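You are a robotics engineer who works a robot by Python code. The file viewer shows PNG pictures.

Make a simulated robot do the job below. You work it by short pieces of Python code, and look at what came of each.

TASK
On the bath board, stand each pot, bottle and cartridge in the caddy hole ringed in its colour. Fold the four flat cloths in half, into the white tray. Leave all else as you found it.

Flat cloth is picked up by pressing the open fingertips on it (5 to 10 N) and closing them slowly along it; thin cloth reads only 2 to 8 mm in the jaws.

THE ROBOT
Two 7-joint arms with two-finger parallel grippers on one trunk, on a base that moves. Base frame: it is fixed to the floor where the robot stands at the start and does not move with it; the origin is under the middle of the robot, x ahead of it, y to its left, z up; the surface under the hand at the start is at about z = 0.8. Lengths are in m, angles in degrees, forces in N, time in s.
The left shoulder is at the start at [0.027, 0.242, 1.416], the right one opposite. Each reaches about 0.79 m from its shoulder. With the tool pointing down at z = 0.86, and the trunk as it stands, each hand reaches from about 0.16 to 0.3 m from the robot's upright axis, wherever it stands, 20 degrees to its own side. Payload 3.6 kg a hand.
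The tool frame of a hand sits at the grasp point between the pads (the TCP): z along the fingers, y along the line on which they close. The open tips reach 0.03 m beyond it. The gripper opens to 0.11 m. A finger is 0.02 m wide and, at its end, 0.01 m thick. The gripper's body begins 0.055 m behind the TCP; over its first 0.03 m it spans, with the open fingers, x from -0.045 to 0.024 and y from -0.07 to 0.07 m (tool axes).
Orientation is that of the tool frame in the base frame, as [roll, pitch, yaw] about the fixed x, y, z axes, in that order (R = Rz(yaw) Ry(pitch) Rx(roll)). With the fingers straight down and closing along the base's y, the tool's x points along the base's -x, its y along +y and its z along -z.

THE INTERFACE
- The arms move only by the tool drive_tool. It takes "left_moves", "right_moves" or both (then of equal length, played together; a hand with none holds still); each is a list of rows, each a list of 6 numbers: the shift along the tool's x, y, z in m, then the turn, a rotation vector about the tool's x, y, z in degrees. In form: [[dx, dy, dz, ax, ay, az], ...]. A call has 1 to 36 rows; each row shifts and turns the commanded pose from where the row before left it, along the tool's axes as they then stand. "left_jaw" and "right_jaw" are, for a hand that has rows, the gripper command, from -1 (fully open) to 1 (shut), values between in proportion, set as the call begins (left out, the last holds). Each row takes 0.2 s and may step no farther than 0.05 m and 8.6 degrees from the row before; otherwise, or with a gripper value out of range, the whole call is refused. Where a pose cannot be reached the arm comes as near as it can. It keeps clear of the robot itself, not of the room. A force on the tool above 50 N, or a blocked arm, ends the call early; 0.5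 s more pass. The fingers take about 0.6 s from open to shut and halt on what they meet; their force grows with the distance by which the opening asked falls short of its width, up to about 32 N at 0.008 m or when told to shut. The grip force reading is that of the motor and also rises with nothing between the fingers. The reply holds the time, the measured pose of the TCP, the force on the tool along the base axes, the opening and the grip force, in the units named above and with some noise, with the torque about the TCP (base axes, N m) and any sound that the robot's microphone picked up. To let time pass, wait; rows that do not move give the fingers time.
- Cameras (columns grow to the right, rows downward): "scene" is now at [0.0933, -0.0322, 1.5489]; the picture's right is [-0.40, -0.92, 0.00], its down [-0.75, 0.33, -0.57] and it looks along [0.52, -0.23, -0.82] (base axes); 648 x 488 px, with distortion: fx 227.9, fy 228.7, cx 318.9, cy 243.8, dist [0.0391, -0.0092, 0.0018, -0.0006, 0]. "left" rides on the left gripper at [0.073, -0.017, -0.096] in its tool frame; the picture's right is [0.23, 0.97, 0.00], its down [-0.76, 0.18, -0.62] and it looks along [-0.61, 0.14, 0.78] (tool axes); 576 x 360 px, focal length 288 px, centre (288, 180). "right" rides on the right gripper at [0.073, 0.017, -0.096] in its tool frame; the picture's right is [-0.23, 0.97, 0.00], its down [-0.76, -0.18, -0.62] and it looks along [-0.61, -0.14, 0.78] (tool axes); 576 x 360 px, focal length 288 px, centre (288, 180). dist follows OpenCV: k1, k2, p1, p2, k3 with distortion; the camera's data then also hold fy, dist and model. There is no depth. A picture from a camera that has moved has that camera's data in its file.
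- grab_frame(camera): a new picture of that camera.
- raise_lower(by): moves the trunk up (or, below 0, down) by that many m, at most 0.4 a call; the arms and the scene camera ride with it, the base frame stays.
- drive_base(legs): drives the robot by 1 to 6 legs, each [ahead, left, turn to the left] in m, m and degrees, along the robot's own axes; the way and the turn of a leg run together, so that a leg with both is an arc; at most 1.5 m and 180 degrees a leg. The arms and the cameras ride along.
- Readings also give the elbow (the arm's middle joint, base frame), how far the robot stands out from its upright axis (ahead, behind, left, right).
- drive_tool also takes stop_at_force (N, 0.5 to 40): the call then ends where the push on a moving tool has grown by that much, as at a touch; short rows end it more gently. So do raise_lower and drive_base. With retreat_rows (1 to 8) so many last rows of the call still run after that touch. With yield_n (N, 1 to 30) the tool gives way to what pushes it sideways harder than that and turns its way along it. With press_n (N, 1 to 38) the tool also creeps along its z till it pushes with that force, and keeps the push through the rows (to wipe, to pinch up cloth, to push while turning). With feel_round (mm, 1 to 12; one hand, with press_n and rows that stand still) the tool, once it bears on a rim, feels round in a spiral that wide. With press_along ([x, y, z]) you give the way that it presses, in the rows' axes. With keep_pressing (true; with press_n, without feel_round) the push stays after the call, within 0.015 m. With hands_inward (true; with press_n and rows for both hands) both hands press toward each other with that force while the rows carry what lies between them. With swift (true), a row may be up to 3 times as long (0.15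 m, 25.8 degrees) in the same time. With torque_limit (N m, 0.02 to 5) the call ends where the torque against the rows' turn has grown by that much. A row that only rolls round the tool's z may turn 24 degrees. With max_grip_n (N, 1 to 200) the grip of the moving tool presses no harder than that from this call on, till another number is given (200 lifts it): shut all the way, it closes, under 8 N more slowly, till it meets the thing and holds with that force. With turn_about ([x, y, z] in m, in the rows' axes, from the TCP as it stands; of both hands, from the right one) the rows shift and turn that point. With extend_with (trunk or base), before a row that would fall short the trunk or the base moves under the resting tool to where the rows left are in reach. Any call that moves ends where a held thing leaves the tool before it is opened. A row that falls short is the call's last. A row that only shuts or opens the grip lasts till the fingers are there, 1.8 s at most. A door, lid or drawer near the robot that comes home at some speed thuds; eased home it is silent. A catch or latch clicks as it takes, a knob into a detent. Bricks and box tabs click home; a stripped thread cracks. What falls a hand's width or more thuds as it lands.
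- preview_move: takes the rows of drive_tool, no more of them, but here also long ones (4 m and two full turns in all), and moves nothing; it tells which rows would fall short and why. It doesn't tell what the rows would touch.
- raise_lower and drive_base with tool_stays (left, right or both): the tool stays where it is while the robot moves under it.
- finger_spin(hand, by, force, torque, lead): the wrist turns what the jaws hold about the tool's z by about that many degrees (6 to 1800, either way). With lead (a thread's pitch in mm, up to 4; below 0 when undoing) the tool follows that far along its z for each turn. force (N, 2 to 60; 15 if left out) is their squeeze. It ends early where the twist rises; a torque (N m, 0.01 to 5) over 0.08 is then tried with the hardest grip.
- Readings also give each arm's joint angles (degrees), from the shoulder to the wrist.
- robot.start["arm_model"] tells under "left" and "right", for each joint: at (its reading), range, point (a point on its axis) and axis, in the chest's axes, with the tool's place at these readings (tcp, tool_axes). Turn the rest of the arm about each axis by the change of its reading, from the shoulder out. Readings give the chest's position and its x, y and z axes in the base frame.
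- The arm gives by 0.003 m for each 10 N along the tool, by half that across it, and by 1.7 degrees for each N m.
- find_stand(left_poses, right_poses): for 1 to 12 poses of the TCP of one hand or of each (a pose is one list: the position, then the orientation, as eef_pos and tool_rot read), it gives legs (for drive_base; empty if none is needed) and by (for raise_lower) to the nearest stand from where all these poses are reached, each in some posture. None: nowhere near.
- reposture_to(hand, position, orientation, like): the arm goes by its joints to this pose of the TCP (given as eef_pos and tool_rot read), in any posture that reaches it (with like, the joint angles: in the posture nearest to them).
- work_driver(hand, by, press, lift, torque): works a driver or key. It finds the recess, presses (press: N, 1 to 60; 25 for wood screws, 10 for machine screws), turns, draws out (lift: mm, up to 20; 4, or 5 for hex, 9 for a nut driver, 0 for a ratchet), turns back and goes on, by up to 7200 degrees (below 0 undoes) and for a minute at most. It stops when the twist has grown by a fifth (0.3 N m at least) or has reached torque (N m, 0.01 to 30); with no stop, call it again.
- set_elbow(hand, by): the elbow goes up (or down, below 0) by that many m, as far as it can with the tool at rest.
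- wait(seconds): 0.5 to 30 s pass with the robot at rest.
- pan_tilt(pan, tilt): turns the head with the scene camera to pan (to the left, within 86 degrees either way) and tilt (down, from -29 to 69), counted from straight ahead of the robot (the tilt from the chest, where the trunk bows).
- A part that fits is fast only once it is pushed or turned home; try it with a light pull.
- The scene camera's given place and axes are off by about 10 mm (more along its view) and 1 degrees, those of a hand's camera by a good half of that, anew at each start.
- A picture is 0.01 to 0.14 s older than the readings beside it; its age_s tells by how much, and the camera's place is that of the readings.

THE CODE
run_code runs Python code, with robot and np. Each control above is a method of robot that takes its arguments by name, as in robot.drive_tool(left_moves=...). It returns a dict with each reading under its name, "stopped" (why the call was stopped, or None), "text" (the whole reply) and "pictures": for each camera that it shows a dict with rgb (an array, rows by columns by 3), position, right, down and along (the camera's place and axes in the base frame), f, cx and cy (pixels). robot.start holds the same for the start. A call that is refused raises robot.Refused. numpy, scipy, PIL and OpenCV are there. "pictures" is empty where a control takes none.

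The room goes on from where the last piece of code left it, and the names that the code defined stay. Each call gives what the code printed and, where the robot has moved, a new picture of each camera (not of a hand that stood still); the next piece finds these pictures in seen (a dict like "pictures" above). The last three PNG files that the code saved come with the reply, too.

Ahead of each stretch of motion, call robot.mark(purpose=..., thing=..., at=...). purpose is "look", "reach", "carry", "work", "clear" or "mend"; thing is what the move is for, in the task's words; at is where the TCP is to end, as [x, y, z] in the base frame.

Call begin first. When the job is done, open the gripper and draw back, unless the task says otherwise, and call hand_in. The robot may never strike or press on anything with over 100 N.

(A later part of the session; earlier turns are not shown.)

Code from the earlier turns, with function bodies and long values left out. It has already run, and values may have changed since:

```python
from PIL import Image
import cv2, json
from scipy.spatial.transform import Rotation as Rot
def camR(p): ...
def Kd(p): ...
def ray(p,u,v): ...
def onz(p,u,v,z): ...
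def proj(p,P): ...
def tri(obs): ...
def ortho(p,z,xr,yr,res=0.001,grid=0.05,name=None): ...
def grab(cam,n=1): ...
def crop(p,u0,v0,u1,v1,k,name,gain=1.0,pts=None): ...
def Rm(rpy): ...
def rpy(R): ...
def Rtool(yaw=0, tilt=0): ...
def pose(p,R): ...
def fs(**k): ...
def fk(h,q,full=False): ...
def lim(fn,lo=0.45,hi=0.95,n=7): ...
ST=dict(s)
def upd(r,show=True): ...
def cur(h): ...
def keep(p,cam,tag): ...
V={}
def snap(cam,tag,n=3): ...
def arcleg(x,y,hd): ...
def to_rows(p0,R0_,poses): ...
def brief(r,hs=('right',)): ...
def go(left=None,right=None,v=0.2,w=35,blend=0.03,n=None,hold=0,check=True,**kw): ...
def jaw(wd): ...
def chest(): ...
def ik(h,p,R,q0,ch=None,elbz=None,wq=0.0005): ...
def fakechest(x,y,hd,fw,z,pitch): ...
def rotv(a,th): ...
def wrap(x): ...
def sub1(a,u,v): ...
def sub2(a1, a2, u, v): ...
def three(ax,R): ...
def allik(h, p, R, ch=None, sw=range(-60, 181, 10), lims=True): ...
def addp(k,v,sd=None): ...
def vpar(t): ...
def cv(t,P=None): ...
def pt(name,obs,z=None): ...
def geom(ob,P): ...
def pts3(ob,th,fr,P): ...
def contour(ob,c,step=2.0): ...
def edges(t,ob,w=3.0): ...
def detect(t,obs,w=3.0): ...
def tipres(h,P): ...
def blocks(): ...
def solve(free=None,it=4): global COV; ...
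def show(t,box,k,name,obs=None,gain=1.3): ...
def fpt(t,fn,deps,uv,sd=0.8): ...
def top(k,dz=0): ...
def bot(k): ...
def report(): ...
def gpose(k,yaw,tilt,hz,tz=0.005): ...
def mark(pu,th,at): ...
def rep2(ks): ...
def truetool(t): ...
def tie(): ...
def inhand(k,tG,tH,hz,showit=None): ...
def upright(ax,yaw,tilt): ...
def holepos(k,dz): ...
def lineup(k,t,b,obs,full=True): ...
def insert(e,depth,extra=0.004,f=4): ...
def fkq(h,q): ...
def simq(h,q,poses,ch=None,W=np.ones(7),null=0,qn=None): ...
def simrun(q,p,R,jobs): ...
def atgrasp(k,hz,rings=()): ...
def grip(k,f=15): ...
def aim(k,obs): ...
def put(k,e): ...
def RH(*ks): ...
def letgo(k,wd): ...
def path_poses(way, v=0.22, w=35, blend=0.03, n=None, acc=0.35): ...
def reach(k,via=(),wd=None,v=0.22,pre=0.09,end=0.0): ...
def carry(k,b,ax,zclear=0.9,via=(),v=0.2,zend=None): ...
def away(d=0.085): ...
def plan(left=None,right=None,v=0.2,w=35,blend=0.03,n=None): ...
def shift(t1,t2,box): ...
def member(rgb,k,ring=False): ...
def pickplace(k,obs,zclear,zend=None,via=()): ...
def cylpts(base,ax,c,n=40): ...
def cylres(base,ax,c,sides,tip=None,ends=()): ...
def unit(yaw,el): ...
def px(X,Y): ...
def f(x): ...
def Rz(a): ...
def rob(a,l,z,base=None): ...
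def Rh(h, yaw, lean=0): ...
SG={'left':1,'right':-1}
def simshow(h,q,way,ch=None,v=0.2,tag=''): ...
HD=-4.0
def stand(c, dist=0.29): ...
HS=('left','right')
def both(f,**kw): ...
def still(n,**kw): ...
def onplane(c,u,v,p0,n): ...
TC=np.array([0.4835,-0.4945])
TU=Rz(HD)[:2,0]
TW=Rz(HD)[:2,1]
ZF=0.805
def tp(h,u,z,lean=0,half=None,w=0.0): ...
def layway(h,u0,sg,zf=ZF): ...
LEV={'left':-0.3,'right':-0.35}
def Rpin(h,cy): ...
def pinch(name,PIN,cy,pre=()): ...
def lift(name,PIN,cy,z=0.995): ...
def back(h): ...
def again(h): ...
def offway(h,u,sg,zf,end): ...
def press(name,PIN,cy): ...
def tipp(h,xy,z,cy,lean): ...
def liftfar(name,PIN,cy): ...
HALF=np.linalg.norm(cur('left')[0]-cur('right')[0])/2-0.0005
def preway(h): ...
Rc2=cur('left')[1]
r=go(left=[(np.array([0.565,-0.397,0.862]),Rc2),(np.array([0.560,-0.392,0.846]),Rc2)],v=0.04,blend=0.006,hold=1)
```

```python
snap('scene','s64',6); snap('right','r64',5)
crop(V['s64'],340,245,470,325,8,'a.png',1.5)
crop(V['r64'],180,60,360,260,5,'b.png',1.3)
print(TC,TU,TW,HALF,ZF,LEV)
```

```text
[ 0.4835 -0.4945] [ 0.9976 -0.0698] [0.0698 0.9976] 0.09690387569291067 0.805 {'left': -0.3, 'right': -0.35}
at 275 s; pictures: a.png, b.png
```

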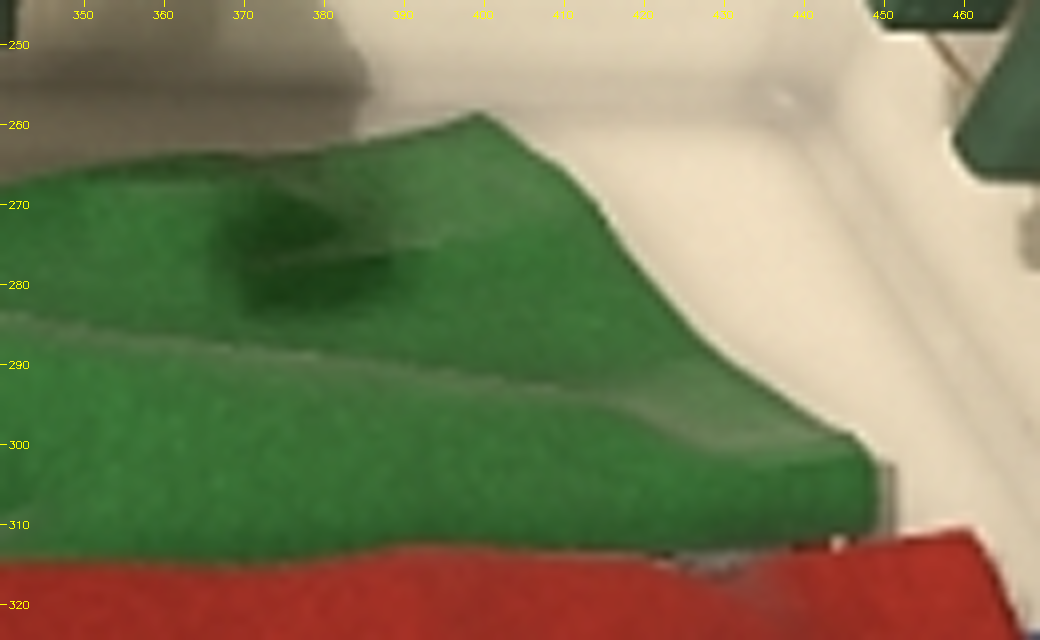

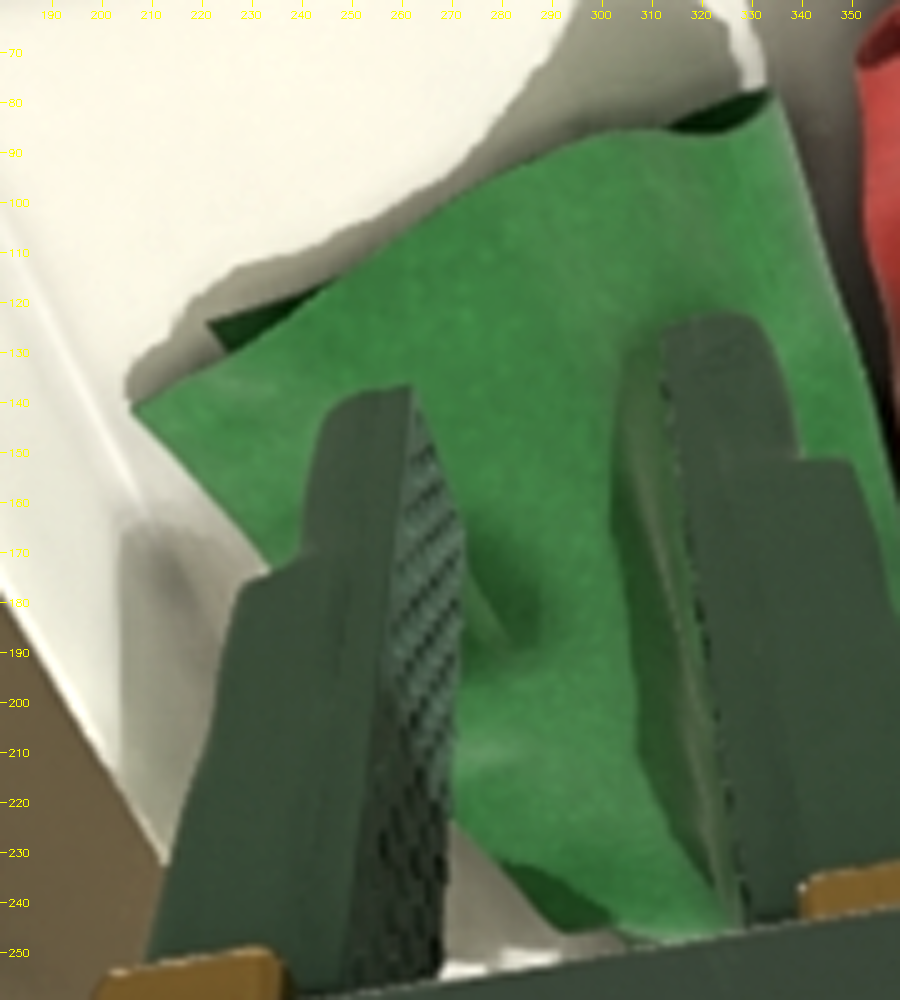

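```python
S=cv('s64'); Rr=cv('r64'); L=cv('l63')
print('top right',tri([(S,399.3,258.4),(Rr,205.8,141.3)]))
print('bottom right',onz(Rr,220.8,123.8,0.807), onz(Rr,225,130,0.807), onz(Rr,246,115,0.807))
print('top hem (R)',[onz(Rr,u,v,0.809).round(4) for u,v in[(206,141),(218,155),(233,173),(271,223),(293,246)]])
print('top hem (S)',[onz(S,u,v,0.809).round(4) for u,v in[(399.3,258.4),(390,261.3),(380,263.2),(370,264),(360,263.7),(340,267)]])
print('bottom left',onz(L,715/2,299/2,0.807),onz(L,635/2,282/2,0.807))
print('fold right',onz(Rr,333,78,0.812),onz(Rr,333,78,0.818))
print('wall base', onz(Rr,185,110,0.806), onz(Rr,207,158,0.806),onz(S,420,260.5,0.806),onz(S,390,260.5,0.806))
print(ST['right_joint angles'],ST['left_joint angles'],ST['robot x, y, heading'],ST['right_elbow'],ST['left_elbow'])
print(robot.start['arm_model']['right'])
```

```text
top right (array([ 0.6125, -0.5773,  0.8101]), [array([0.3, 0.6]), array([-0.9,  1.1])])
bottom right [ 0.5913 -0.589   0.807 ] [ 0.5904 -0.5825  0.807 ] [ 0.5665 -0.5907  0.807 ]
top hem (R) [array([ 0.6115, -0.5777,  0.809 ]), array([ 0.6078, -0.5609,  0.809 ]), array([ 0.603 , -0.5376,  0.809 ]), array([ 0.5913, -0.4608,  0.809 ]), array([ 0.5792, -0.416 ,  0.809 ])]
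top hem (S) [array([ 0.6155, -0.578 ,  0.809 ]), array([ 0.608 , -0.5574,  0.809 ]), array([ 0.6035, -0.5369,  0.809 ]), array([ 0.6022, -0.5175,  0.809 ]), array([ 0.6038, -0.4988,  0.809 ]), array([ 0.5966, -0.4599,  0.809 ])]
bottom left [ 0.5696 -0.3512  0.807 ] [ 0.568 -0.373  0.807]
fold right [ 0.4897 -0.6028  0.812 ] [ 0.4895 -0.605   0.818 ]
wall base [ 0.616 -0.609  0.806] [ 0.6216 -0.5589  0.806 ] [ 0.6111 -0.6176  0.806 ] [ 0.6136 -0.5597  0.806 ]
[132.4, 42.9, -85.0, 107.0, 148.5, -126.2, 20.7] [139.6, 11.8, -112.3, 87.0, 144.3, -90.7, 93.3] [-0.02, -0.3802, -3.6] [0.3452, -0.839, 1.0471] [0.4419, -0.1319, 1.0909]
{'at': [1.93, 22.38, 1.42, 112.98, 144.16, 148.31, 127.52], 'range': [[-66.0, 170.0], [-23.0, 147.0], [-147.0, 147.0], [2.0, 144.0], [-164.0, 164.0], [-164.0, 164.0], [-172.0, 172.0]], 'point': [[0.0195, -0.1735, 0.0003], [0.0195, -0.2416, 0.0003], [0.0225, -0.2772, -0.0862], [0.0585, -0.361, -0.2868], [0.1543, -0.3598, -0.2742], [0.332, -0.3348, -0.1957], [0.3327, -0.3346, -0.2507]], 'axis': [[0.0, -1.0, 0.0001], [-0.9994, 0.0, -0.034], [0.0314, -0.3808, -0.9241], [-0.0377, -0.9244, 0.3796], [0.9072, 0.1276, 0.4008], [0.6926, 0.5304, -0.4888], [0.0136, 0.0037, -0.9999]], 'slides': [False, False, False, False, False, False, False], 'tcp': [0.3346, -0.3341, -0.3857], 'tool_axes': [[-0.9999, -0.0018, -0.0136], [-0.0019, 1.0, 0.0037], [0.0136, 0.0037, -0.9999]]}
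at 275 s; pictures: none, as the robot has not moved
```

```python
Rr2=Rtool(8,0)
way=[(np.array([0.585,-0.570,0.895]),Rtool(20,0)),(np.array([0.602,-0.5555,0.868]),Rr2,0.05),(np.array([0.602,-0.5555,0.849]),Rr2)]
a=plan(None,way,0.12,45,0.012)
print(len(a['right_moves'])); print(robot.preview_move(**a)['text'])
simshow('right',ST['right_joint angles'],way)
```

```text
12
every row is in reach
right  margin 19.0 j 5 q4min 82.0 q2 25.0 29.0 elb low [ 0.4  -0.76  1.05] end [ 132.   26. -104.   83.  140. -104.   76.] [ 0.4  -0.76  1.05]
at 275 s; pictures: scene
```

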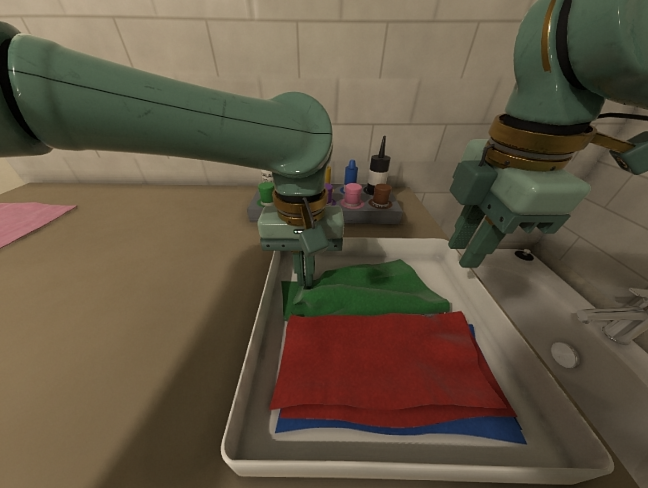

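```python
mark('mend','green cloth',[0.602,-0.5555,0.849])
r=go(right=way,v=0.12,w=45,blend=0.012,right_jaw=jaw(0.03),max_grip_n=200)
snap('scene','s65',3); snap('right','r65',3)
ortho(cv('s65'),0.81,(0.45,0.68),(-0.70,-0.30),0.0004,name='a.png')
Image.fromarray(cv2.resize(V['r65']['rgb'],None,fx=2,fy=2,interpolation=cv2.INTER_CUBIC)).save('b.png')
ortho(cv('r65'),0.809,(0.52,0.64),(-0.63,-0.48),0.0002,grid=0.01,name='c.png')
```

```text
t 277.6 stopped: None
right [0.6022, -0.555, 0.8496] [179.9, 0.1, -171.9] F [-0.4, 0.0, -0.3] T [0.02, -0.06, 0.01] open 0.03 0.1 elb [0.3971, -0.761, 1.0499] q [131.9, 25.7, -104.3, 82.7, 139.9, -104.1, 75.2]
  > right joints allow a turn about the tool's z of: [120.0, -280.0]
  > stops so far: 1
at 278 s; pictures: scene, right, a.png, b.png, c.png
```

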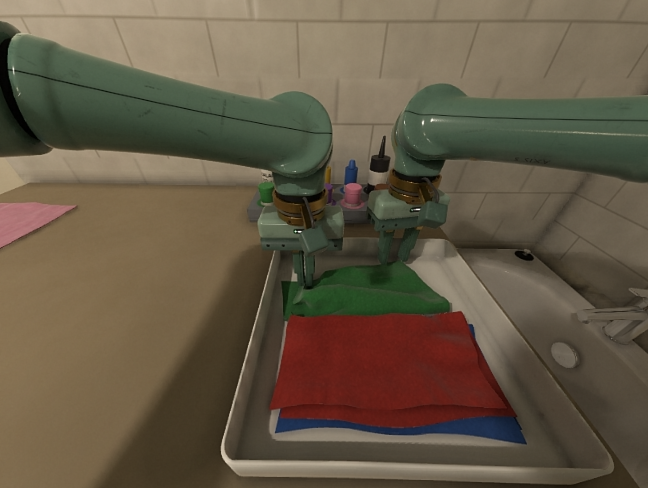

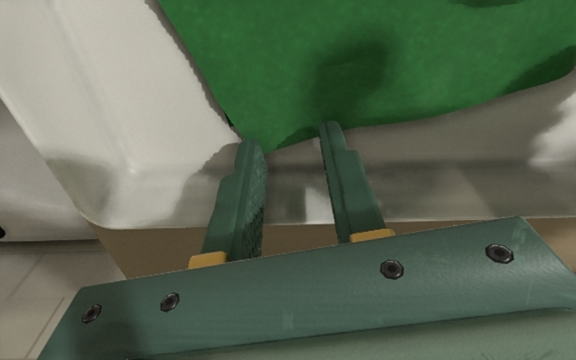

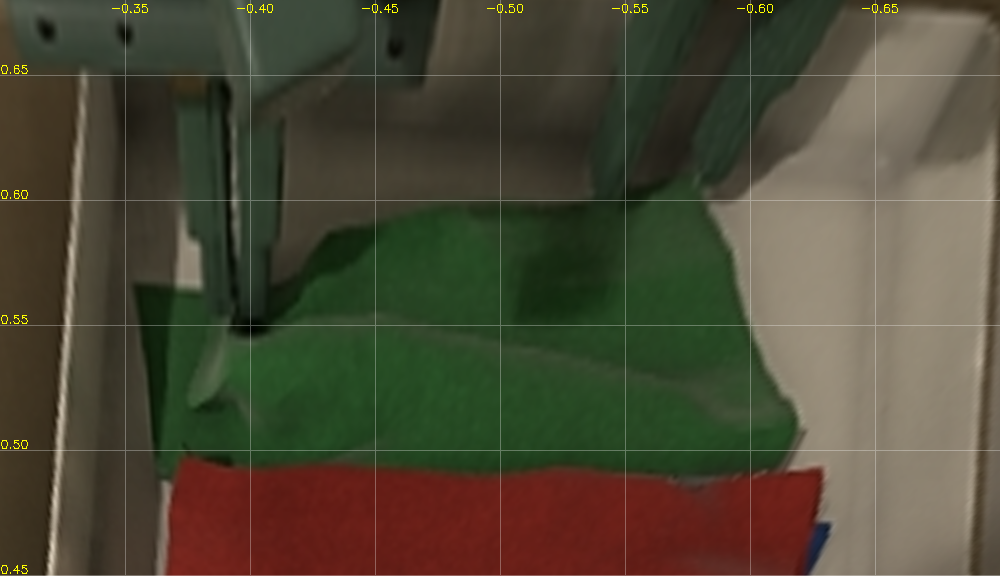

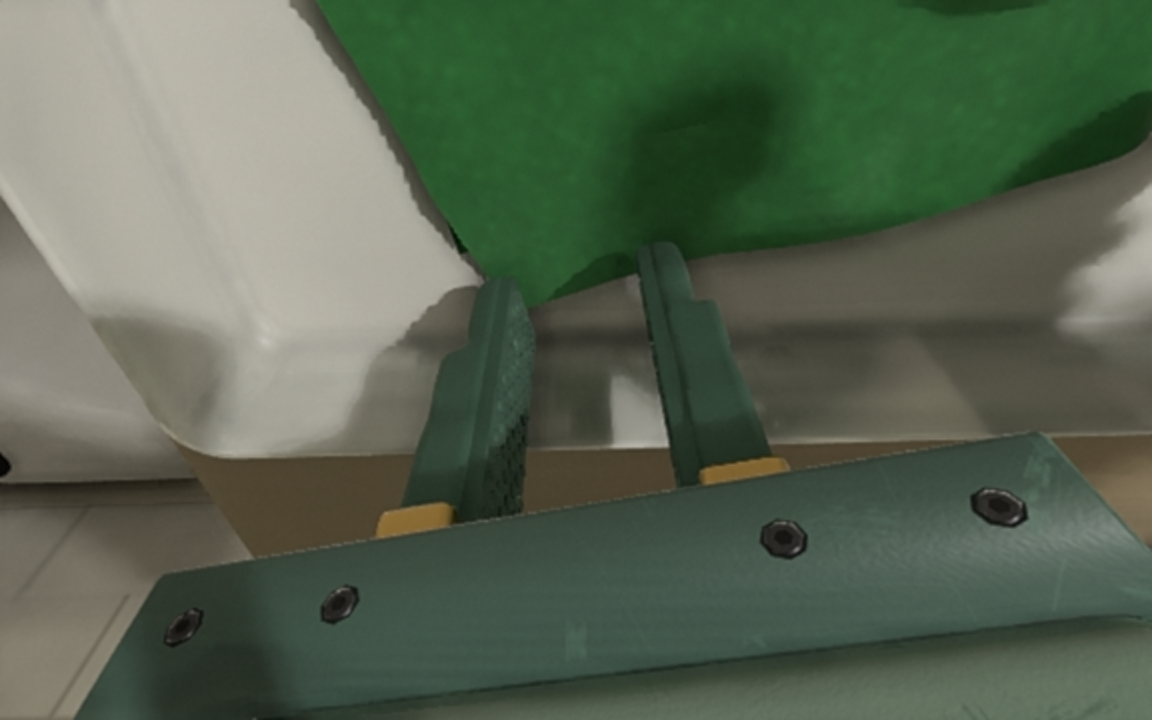

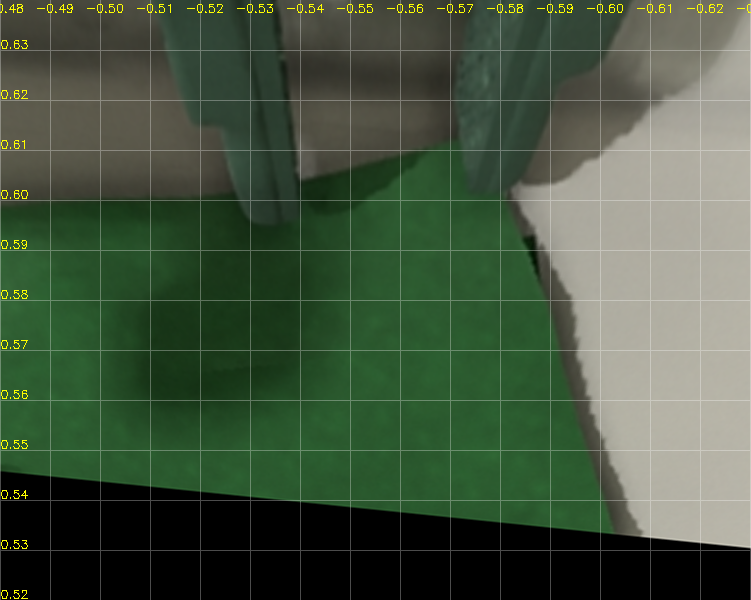

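```python
mark('mend','green cloth',[0.600,-0.5555,0.837])
r=go(right=[(np.array([0.600,-0.5555,0.8385]),Rr2)],v=0.04)
r=upd(robot.drive_tool(right_moves=[[0]*6]*5,press_n=7,keep_pressing=True),False); brief(r,['right'])
```

```text
t 278.4 stopped: None
right [0.5994, -0.556, 0.838] [179.9, 0.1, -171.8] F [0.0, 0.1, -0.1] T [0.0, 0.0, 0.0] open 0.03 0.0 elb [0.3971, -0.764, 1.0441] q [130.8, 26.2, -104.4, 84.1, 138.2, -102.7, 75.4]
  > right joints allow a turn about the tool's z of: [120.0, -280.0]
  > stops so far: 1
t 279.6 stopped: None
right [0.5995, -0.5555, 0.8364] [179.9, 0.0, -171.8] F [-1.3, -0.7, 7.8] T [-0.04, 0.07, 0.01] open 0.03 0.0 elb [0.3979, -0.7631, 1.0429] q [130.5, 26.1, -104.4, 83.9, 137.9, -102.6, 75.3]
  > right joints allow a turn about the tool's z of: [120.0, -280.0]
  > stops so far: 1
at 280 s; pictures: scene, right
```

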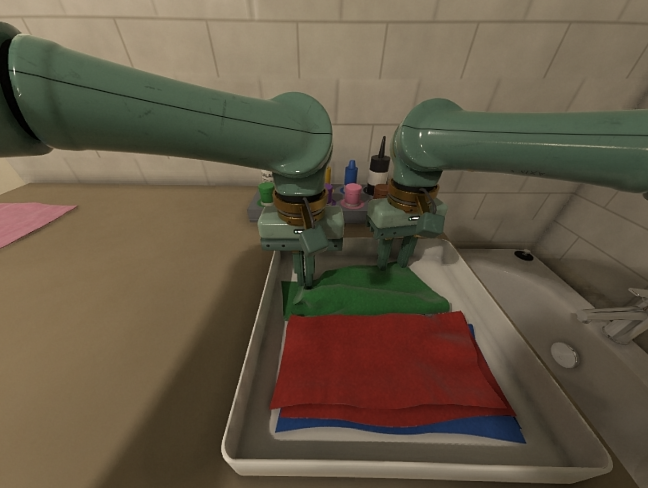

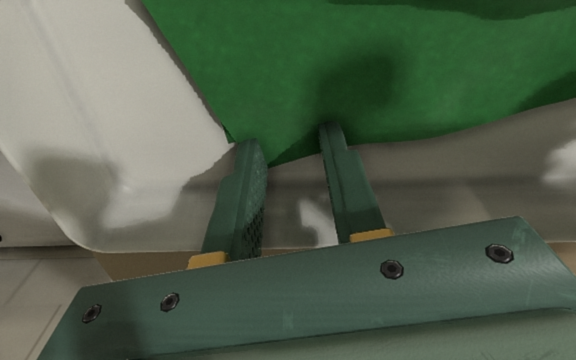

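```python
for w_ in (0.016,):
    r=upd(robot.drive_tool(right_moves=[[0]*6]*2,right_jaw=jaw(w_),press_n=7,keep_pressing=True),False); brief(r,['right'])
r=upd(robot.drive_tool(right_moves=[[0]*6]*3,right_jaw=1,press_n=7),False); brief(r,['right'])
snap('right','r66',2)
Image.fromarray(cv2.resize(V['r66']['rgb'],None,fx=2,fy=2,interpolation=cv2.INTER_CUBIC)).save('b.png')
```

```text
t 280.7 stopped: None
right [0.5995, -0.5556, 0.8363] [-179.9, 0.0, -171.8] F [-1.0, -0.7, 6.7] T [-0.08, 0.08, 0.01] open 0.0155 0.6 elb [0.3979, -0.7631, 1.0429] q [130.5, 26.1, -104.5, 83.9, 138.0, -102.8, 75.3]
  > right joints allow a turn about the tool's z of: [120.0, -280.0]
  > stops so far: 1
t 282.0 stopped: None
right [0.5993, -0.5556, 0.8364] [179.9, 0.0, -171.8] F [0.8, -0.5, 6.8] T [-0.03, 0.06, 0.03] open 0.0016 32.3 elb [0.3979, -0.764, 1.0429] q [130.5, 26.2, -104.4, 84.1, 138.0, -102.7, 75.3]
  > right joints allow a turn about the tool's z of: [120.0, -280.0]
  > stops so far: 1
at 282 s; pictures: scene, right, b.png
```

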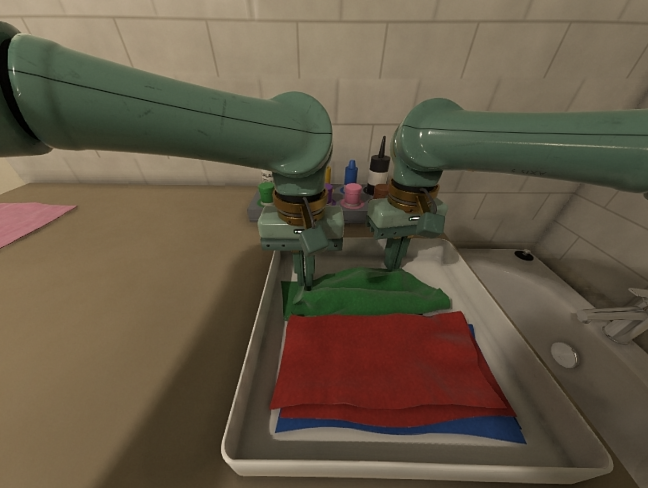

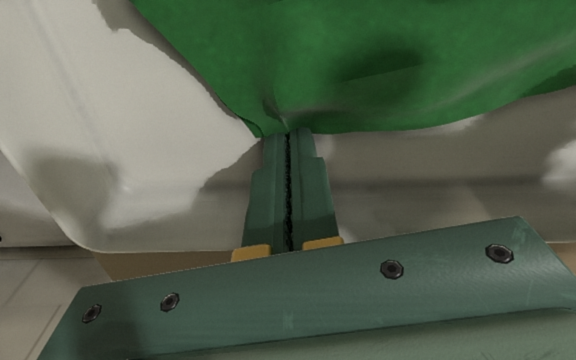

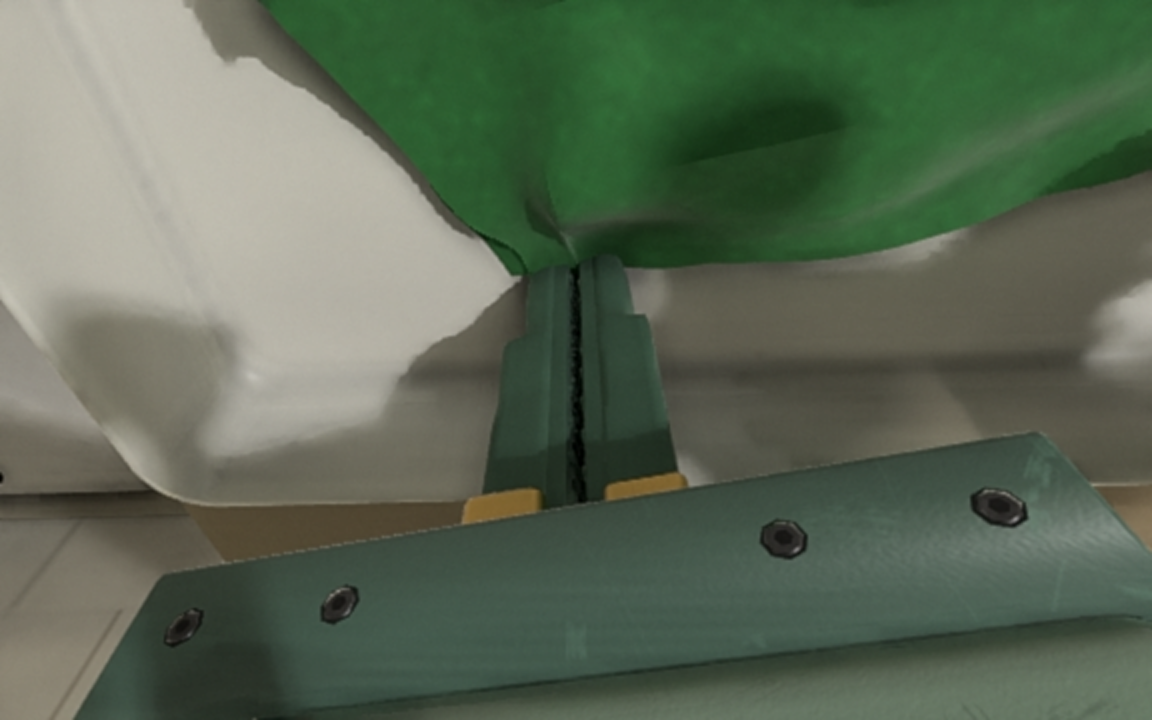

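```python
def Rq(yaw,lean): return Rz(yaw)@Rot.from_euler('y',-lean,degrees=True).as_matrix()@Rtool(0,0)
def tq(h,u,z,lean=0,half=0.086,w=0.0,dyaw=0):
    R=Rq(HD+dyaw,lean); tip=np.r_[TC+u*TU+(w+SG[h]*half)*TW,z]; return tip-0.03*R[:,2],R
def uw(p): d=np.array(p)[:2]-TC; return np.round([d@TU,d@TW],4)
for h in HS: print(h,uw(cur(h)[0]))
wl=[tq('left',0.074,0.835,0,0.085,0.022),tq('left',0.085,0.885,6,0.086,0.012)]
wr=[tq('right',0.115,0.826,0,0.083,0.027,dyaw=9),tq('right',0.09,0.885,6,0.086,0.012)]
for a,b in zip(wl,wr): print(a[0].round(3),b[0].round(3),np.linalg.norm(a[0]-b[0]))
mark('mend','green cloth',wr[-1][0])
r=go(left=wl,right=wr,v=0.06,blend=0.01,hold=1)
snap('scene','s67',3); snap('left','l67',2); snap('right','r67',2)
crop(V['s67'],230,150,500,380,4,'a.png',1.4)
```

```text
left [0.0695 0.108 ]
right [ 0.1198 -0.0529]
[ 0.565 -0.393  0.865] [ 0.594 -0.558  0.856] 0.16831815113053025
[ 0.572 -0.402  0.915] [ 0.565 -0.574  0.915] 0.17207265907168406
t 284.0 stopped: None
left [0.5723, -0.4028, 0.9143] [179.8, 5.9, 176.0] F [0.0, 0.1, 0.0] T [-0.09, 0.01, -0.01] open 0.0025 32.1 elb [0.4241, -0.143, 1.126] q [146.4, 9.6, -110.0, 82.6, 147.8, -96.1, 94.6]
right [0.5655, -0.5742, 0.9119] [180.0, 5.8, 175.8] F [0.2, 0.4, -0.5] T [0.0, 0.01, 0.03] open 0.0016 32.2 elb [0.3591, -0.7938, 1.096] q [143.4, 32.8, -106.2, 95.5, 142.1, -103.6, 92.0]
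  > left joints allow a turn about the tool's z of: [310.0, -90.0]
  > right joints allow a turn about the tool's z of: [110.0, -310.0]
  > stops so far: 1
at 284 s; pictures: scene, right, left, a.png
```

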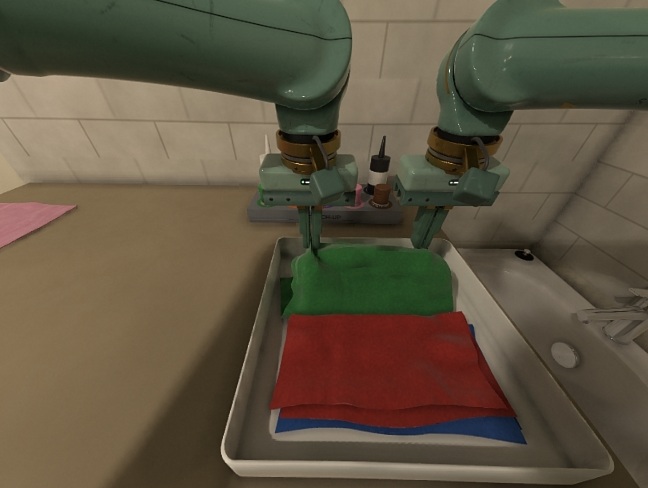

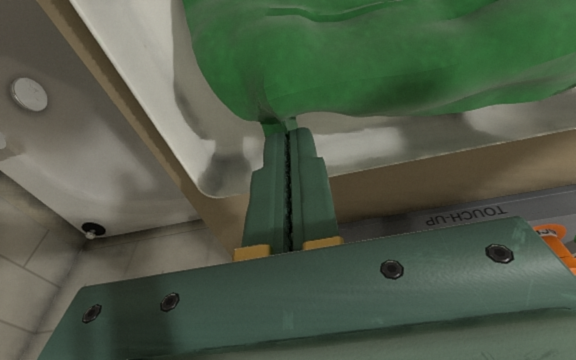

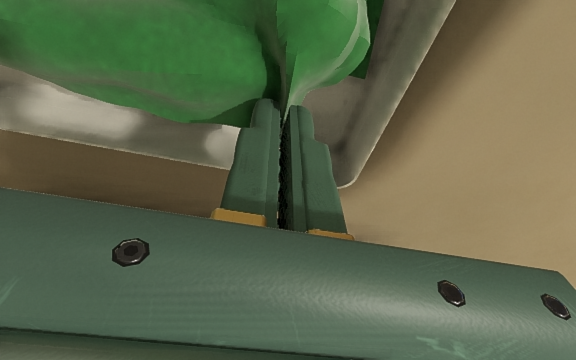

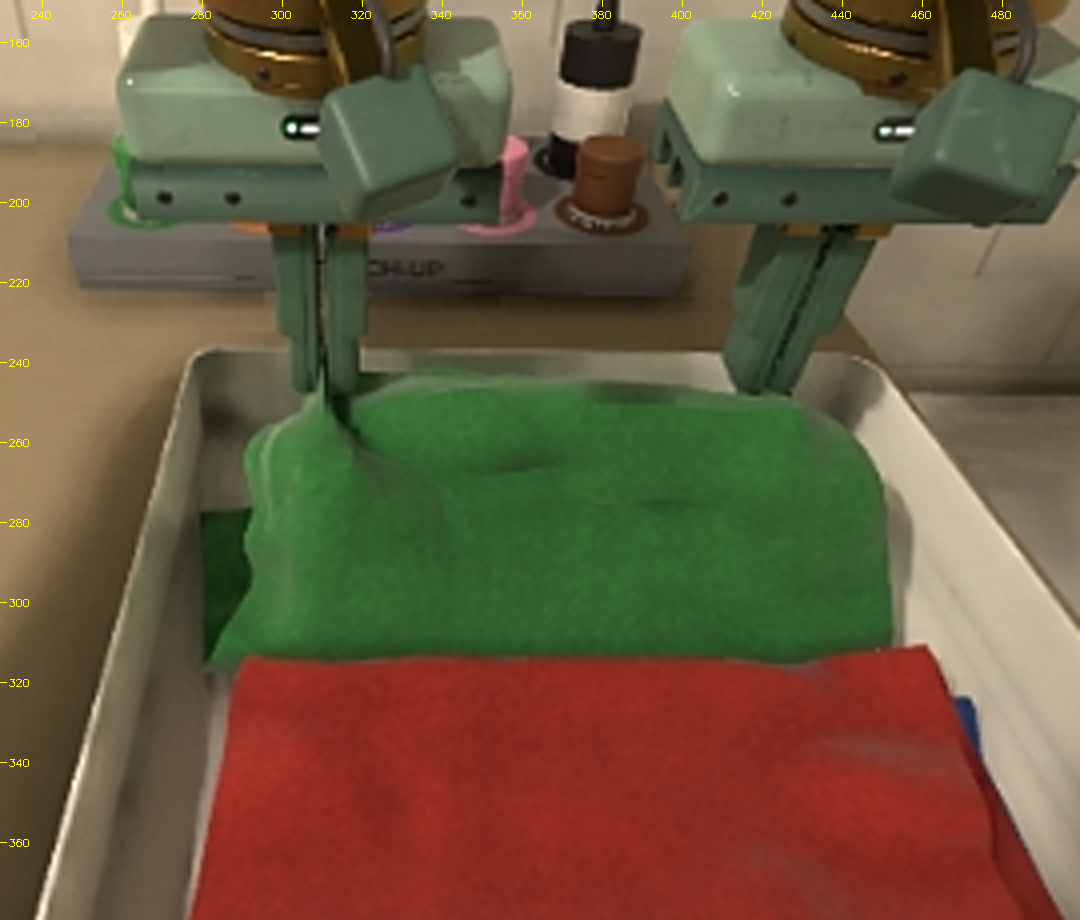

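```python
f=lambda h:[tq(h,0.10,0.95,14,0.087,0.006),tq(h,0.118,1.012,20,0.088,0.0)]
for h in HS: simshow(h,ST[h+'_joint angles'],f(h))
mark('mend','green cloth',f('right')[-1][0])
r=both(f,v=0.08,blend=0.02,hold=2)
snap('scene','s68',4); snap('left','l68',2); snap('right','r68',2)
crop(V['s68'],230,100,520,380,3.5,'a.png',1.4)
```

```text
left  margin 13.0 j 1 q4min 71.0 q2 6.0 8.0 elb low [ 0.4  -0.15  1.16] end [ 157.    6. -106.   71.  148. -103.   92.] [ 0.39 -0.16  1.17]
right  margin 15.0 j 1 q4min 88.0 q2 32.0 34.0 elb low [ 0.34 -0.8   1.13] end [ 155.   32. -102.   88.  143. -110.   90.] [ 0.33 -0.79  1.14]
t 286.7 stopped: None
left [0.5954, -0.415, 1.0405] [180.0, 20.2, 175.9] F [-0.2, -1.9, -0.1] T [-0.18, 0.01, -0.03] open 0.0025 31.9 elb [0.4059, -0.1567, 1.1519] q [151.2, 7.2, -97.0, 71.5, 143.9, -110.8, 99.1]
right [0.5843, -0.5899, 1.0403] [179.6, 20.3, 175.8] F [0.3, 2.3, -0.3] T [0.1, -0.03, 0.0] open 0.0016 31.7 elb [0.333, -0.792, 1.1351] q [152.6, 32.9, -98.6, 88.4, 142.5, -112.5, 91.8]
  > left joints allow a turn about the tool's z of: [300.0, -90.0]
  > right joints allow a turn about the tool's z of: [90.0, -300.0]
  > stops so far: 1
at 288 s; pictures: scene, right, left, a.png
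```

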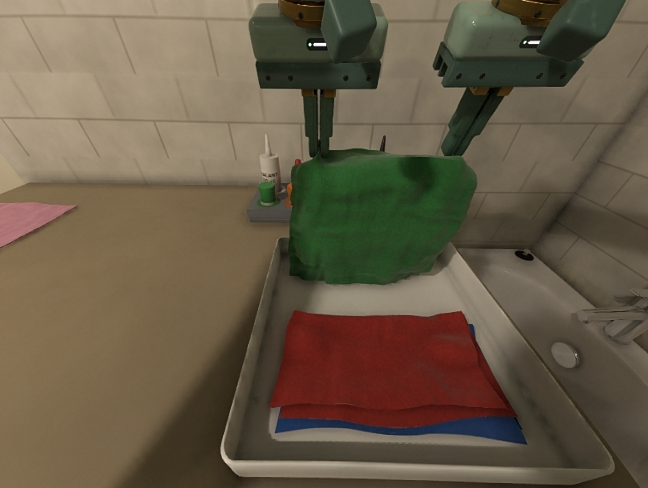

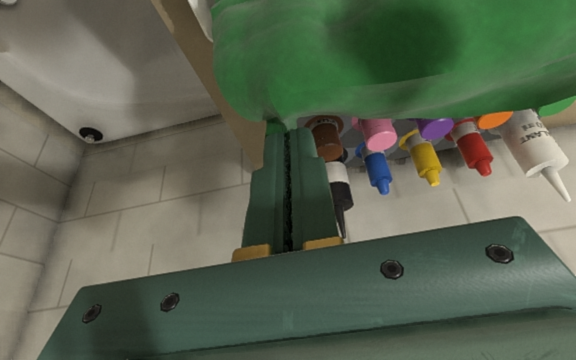

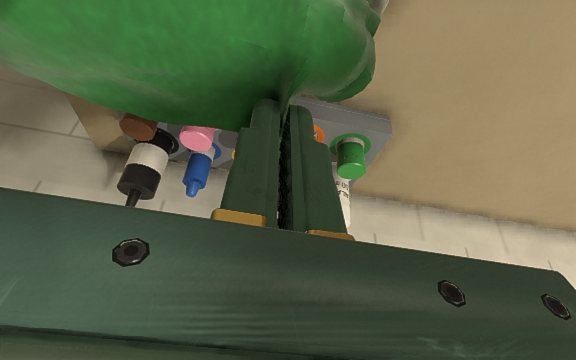

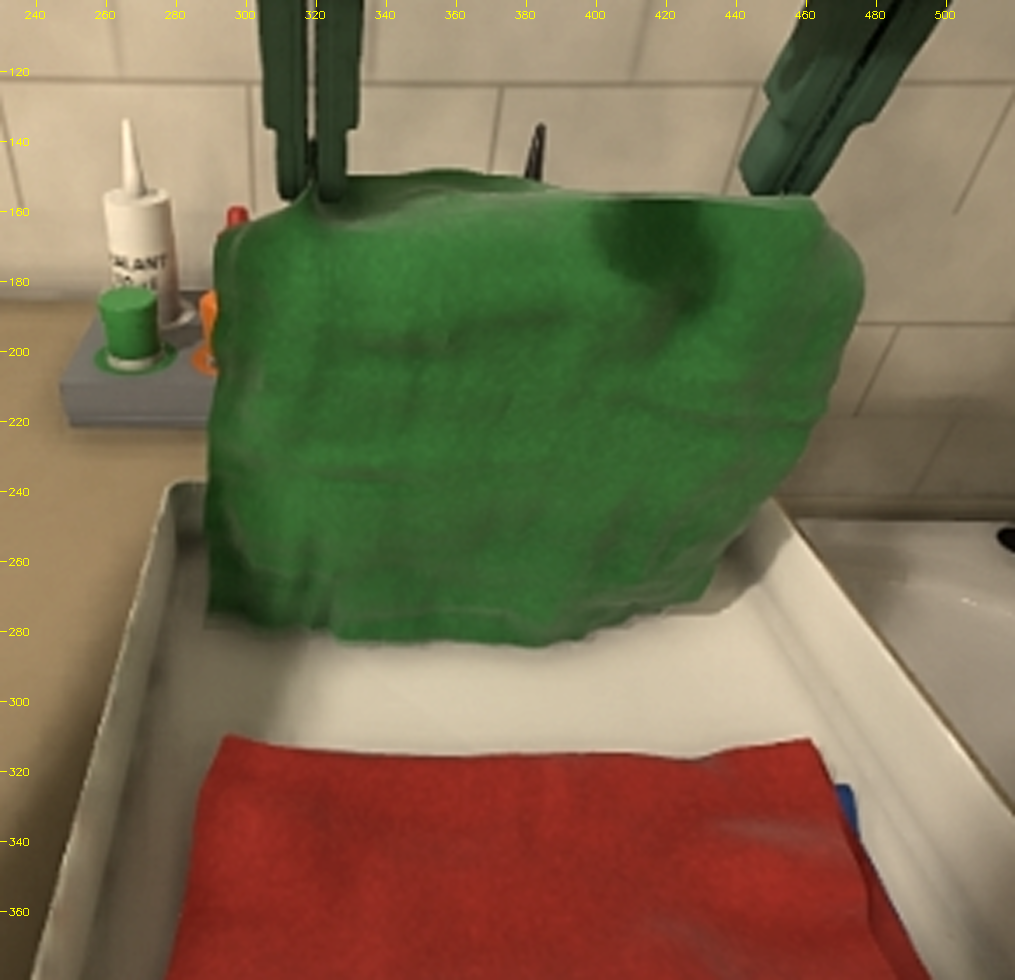

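```python
snap('scene','s69',4)
S=cv('s69')
crop(V['s69'],270,230,470,330,6,'a.png',1.6)
for u,v in[(289,277),(310,279),(330,283),(360,283),(385,284),(410,277),(430,271)]:
    p=onz(S,u,v,0.807); print((u,v),p.round(3),uw(p))
print(S['position'],ST['left_contact_force'],ST['right_contact_force'])
```

```text
(289, 277) [ 0.577 -0.367  0.807] [0.0847 0.134 ]
(310, 279) [ 0.571 -0.404  0.807] [0.0806 0.0967]
(330, 283) [ 0.56  -0.438  0.807] [0.0719 0.0618]
(360, 283) [ 0.557 -0.49   0.807] [0.0731 0.0101]
(385, 284) [ 0.553 -0.532  0.807] [ 0.0718 -0.0325]
(410, 277) [ 0.567 -0.581  0.807] [ 0.0897 -0.0803]
(430, 271) [ 0.581 -0.623  0.807] [ 0.1059 -0.1213]
[ 0.289  -0.4012  1.0988] [-0.2, -1.9, -0.1] [0.3, 2.3, -0.3]
at 288 s; pictures: a.png
```

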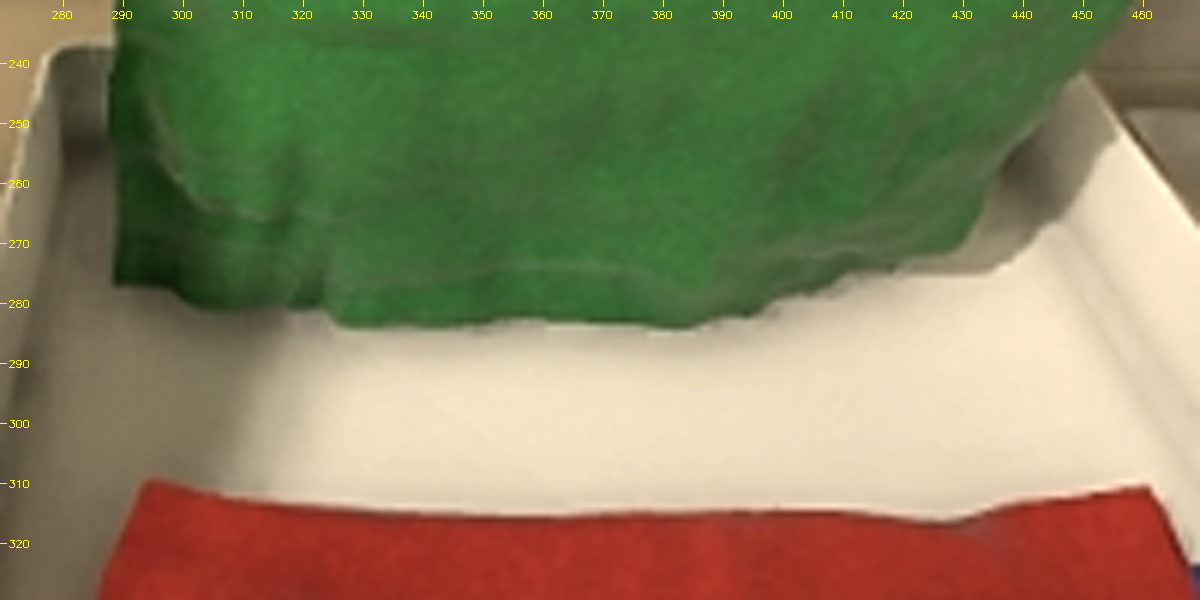

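```python
f=lambda h:[tq(h,0.128,1.036,23,0.087,-0.001),tq(h,0.162,1.04,25,0.087,-0.003)]
for h in HS: simshow(h,ST[h+'_joint angles'],f(h))
mark('mend','green cloth',f('right')[-1][0])
r=both(f,v=0.05,blend=0.01,hold=2)
snap('scene','s70',3)
crop(V['s70'],250,100,500,330,4,'a.png',1.5)
```

```text
left  margin 19.0 j 1 q4min 57.0 q2 2.0 4.0 elb low [ 0.41 -0.19  1.15] end [ 150.    2.  -96.   57.  139. -112.   91.] [ 0.41 -0.19  1.15]
right  margin 17.0 j 1 q4min 77.0 q2 29.0 30.0 elb low [ 0.35 -0.77  1.14] end [ 151.   29.  -96.   77.  137. -112.   85.] [ 0.35 -0.77  1.14]
t 290.3 stopped: None
left [0.6392, -0.4215, 1.0667] [-179.8, 24.8, 176.0] F [0.0, -0.6, 0.1] T [-0.12, 0.02, -0.03] open 0.0025 31.9 elb [0.4131, -0.1859, 1.1401] q [147.7, 2.0, -91.9, 57.1, 136.8, -114.6, 92.9]
right [0.6266, -0.5947, 1.0666] [-179.8, 24.7, 176.1] F [-0.2, 0.8, -0.3] T [0.05, -0.07, 0.02] open 0.0016 32.1 elb [0.347, -0.7709, 1.137] q [150.8, 28.4, -96.6, 77.0, 137.5, -112.6, 85.1]
  > left joints allow a turn about the tool's z of: [290.0, -100.0]
  > right joints allow a turn about the tool's z of: [100.0, -290.0]
  > stops so far: 1
at 291 s; pictures: scene, right, left, a.png
```

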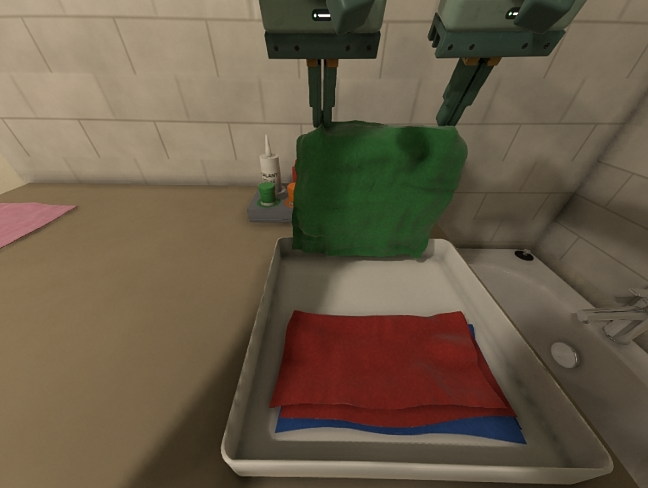

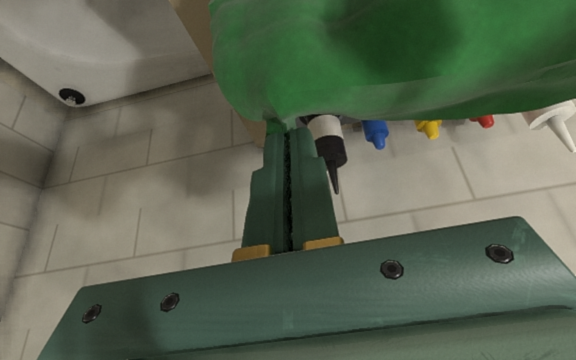

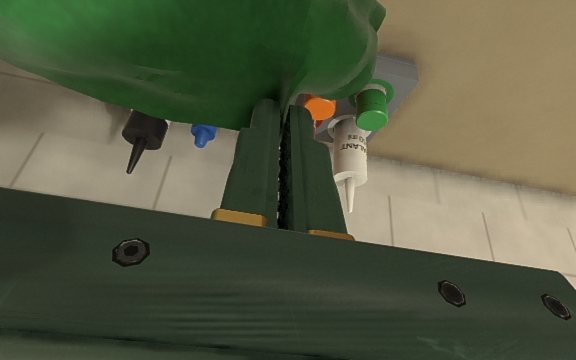

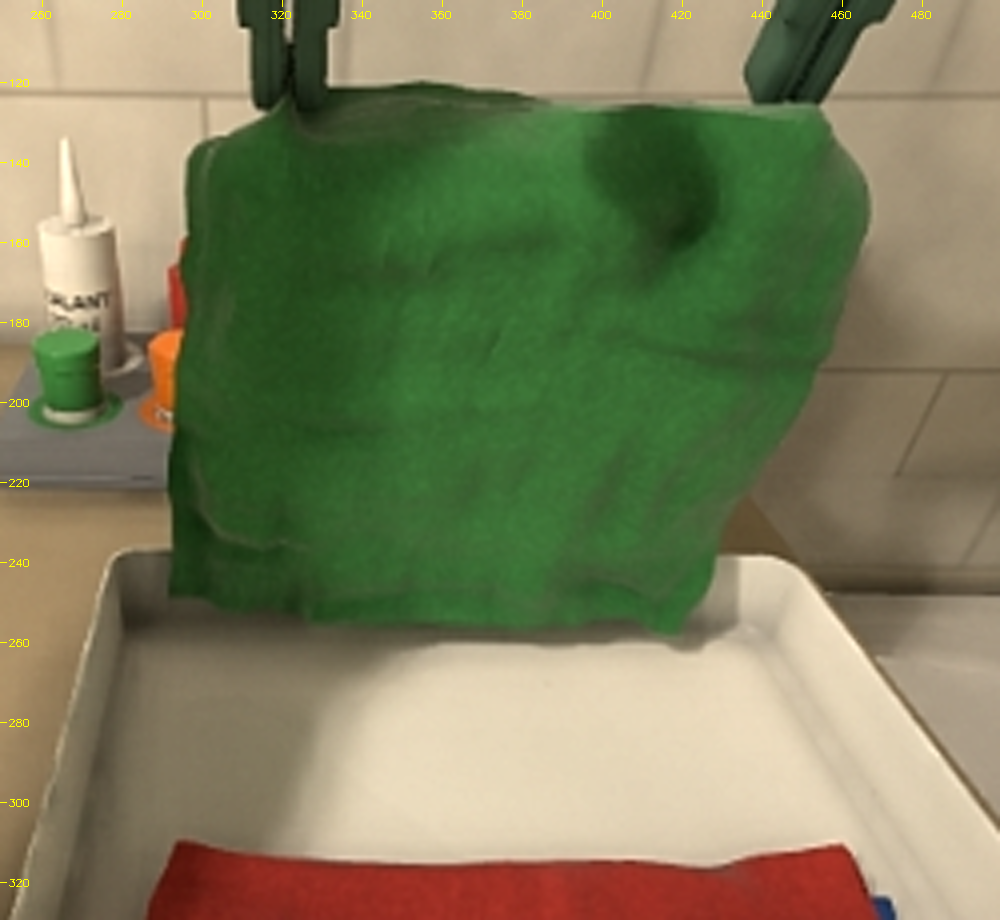

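```python
S=cv('s70')
for u,v in[(293,248),(330,254),(385,256),(419,258)]:
    print([ (uw(onz(S,u,v,z)),z) for z in (0.81,0.82,0.83)])
f=lambda h:[tq(h,0.155,1.022,24,0.087,-0.003),tq(h,0.128,1.003,21,0.087,-0.003),tq(h,0.09,0.962,16,0.087,-0.003),tq(h,0.052,0.915,10,0.087,-0.003)]
for h in HS: simshow(h,ST[h+'_joint angles'],f(h))
mark('mend','green cloth',f('right')[-1][0])
r=both(f,v=0.06,blend=0.012,hold=1)
snap('scene','s71',3); snap('left','l71',2); snap('right','r71',2)
crop(V['s71'],250,150,520,380,4,'a.png',1.5)
```

```text
[(array([0.1638, 0.1352]), 0.81), (array([0.1512, 0.1333]), 0.82), (array([0.1386, 0.1314]), 0.83)]
[(array([0.1464, 0.0601]), 0.81), (array([0.1344, 0.0608]), 0.82), (array([0.1224, 0.0614]), 0.83)]
[(array([ 0.1429, -0.0476]), 0.81), (array([ 0.131 , -0.0432]), 0.82), (array([ 0.1191, -0.0388]), 0.83)]
[(array([ 0.1386, -0.1119]), 0.81), (array([ 0.1269, -0.1053]), 0.82), (array([ 0.1152, -0.0987]), 0.83)]
left  margin 21.0 j 5 q4min 65.0 q2 5.0 12.0 elb low [ 0.43 -0.13  1.12] end [ 143.   12.  -96.   90.  143. -107.  110.] [ 0.43 -0.13  1.12]
right  margin 20.0 j 1 q4min 84.0 q2 31.0 40.0 elb low [ 0.33 -0.82  1.11] end [ 148.   40. -102.  107.  143. -107.   99.] [ 0.33 -0.82  1.11]
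t 294.4 stopped: None
left [0.5361, -0.4126, 0.9435] [179.9, 10.0, 176.2] F [0.2, -2.4, 0.1] T [-0.19, 0.07, 0.01] open 0.0025 31.9 elb [0.428, -0.131, 1.1169] q [143.5, 12.1, -96.8, 90.4, 143.3, -106.3, 110.4]
right [0.5239, -0.5875, 0.9451] [179.7, 9.9, 175.8] F [0.3, 2.9, -0.4] T [0.11, -0.01, -0.02] open 0.0016 31.4 elb [0.328, -0.8241, 1.106] q [148.1, 39.7, -102.5, 106.6, 143.2, -106.9, 99.0]
  > left joints allow a turn about the tool's z of: [320.0, -90.0]
  > right joints allow a turn about the tool's z of: [90.0, -310.0]
  > stops so far: 1
at 294 s; pictures: scene, right, left, a.png
```

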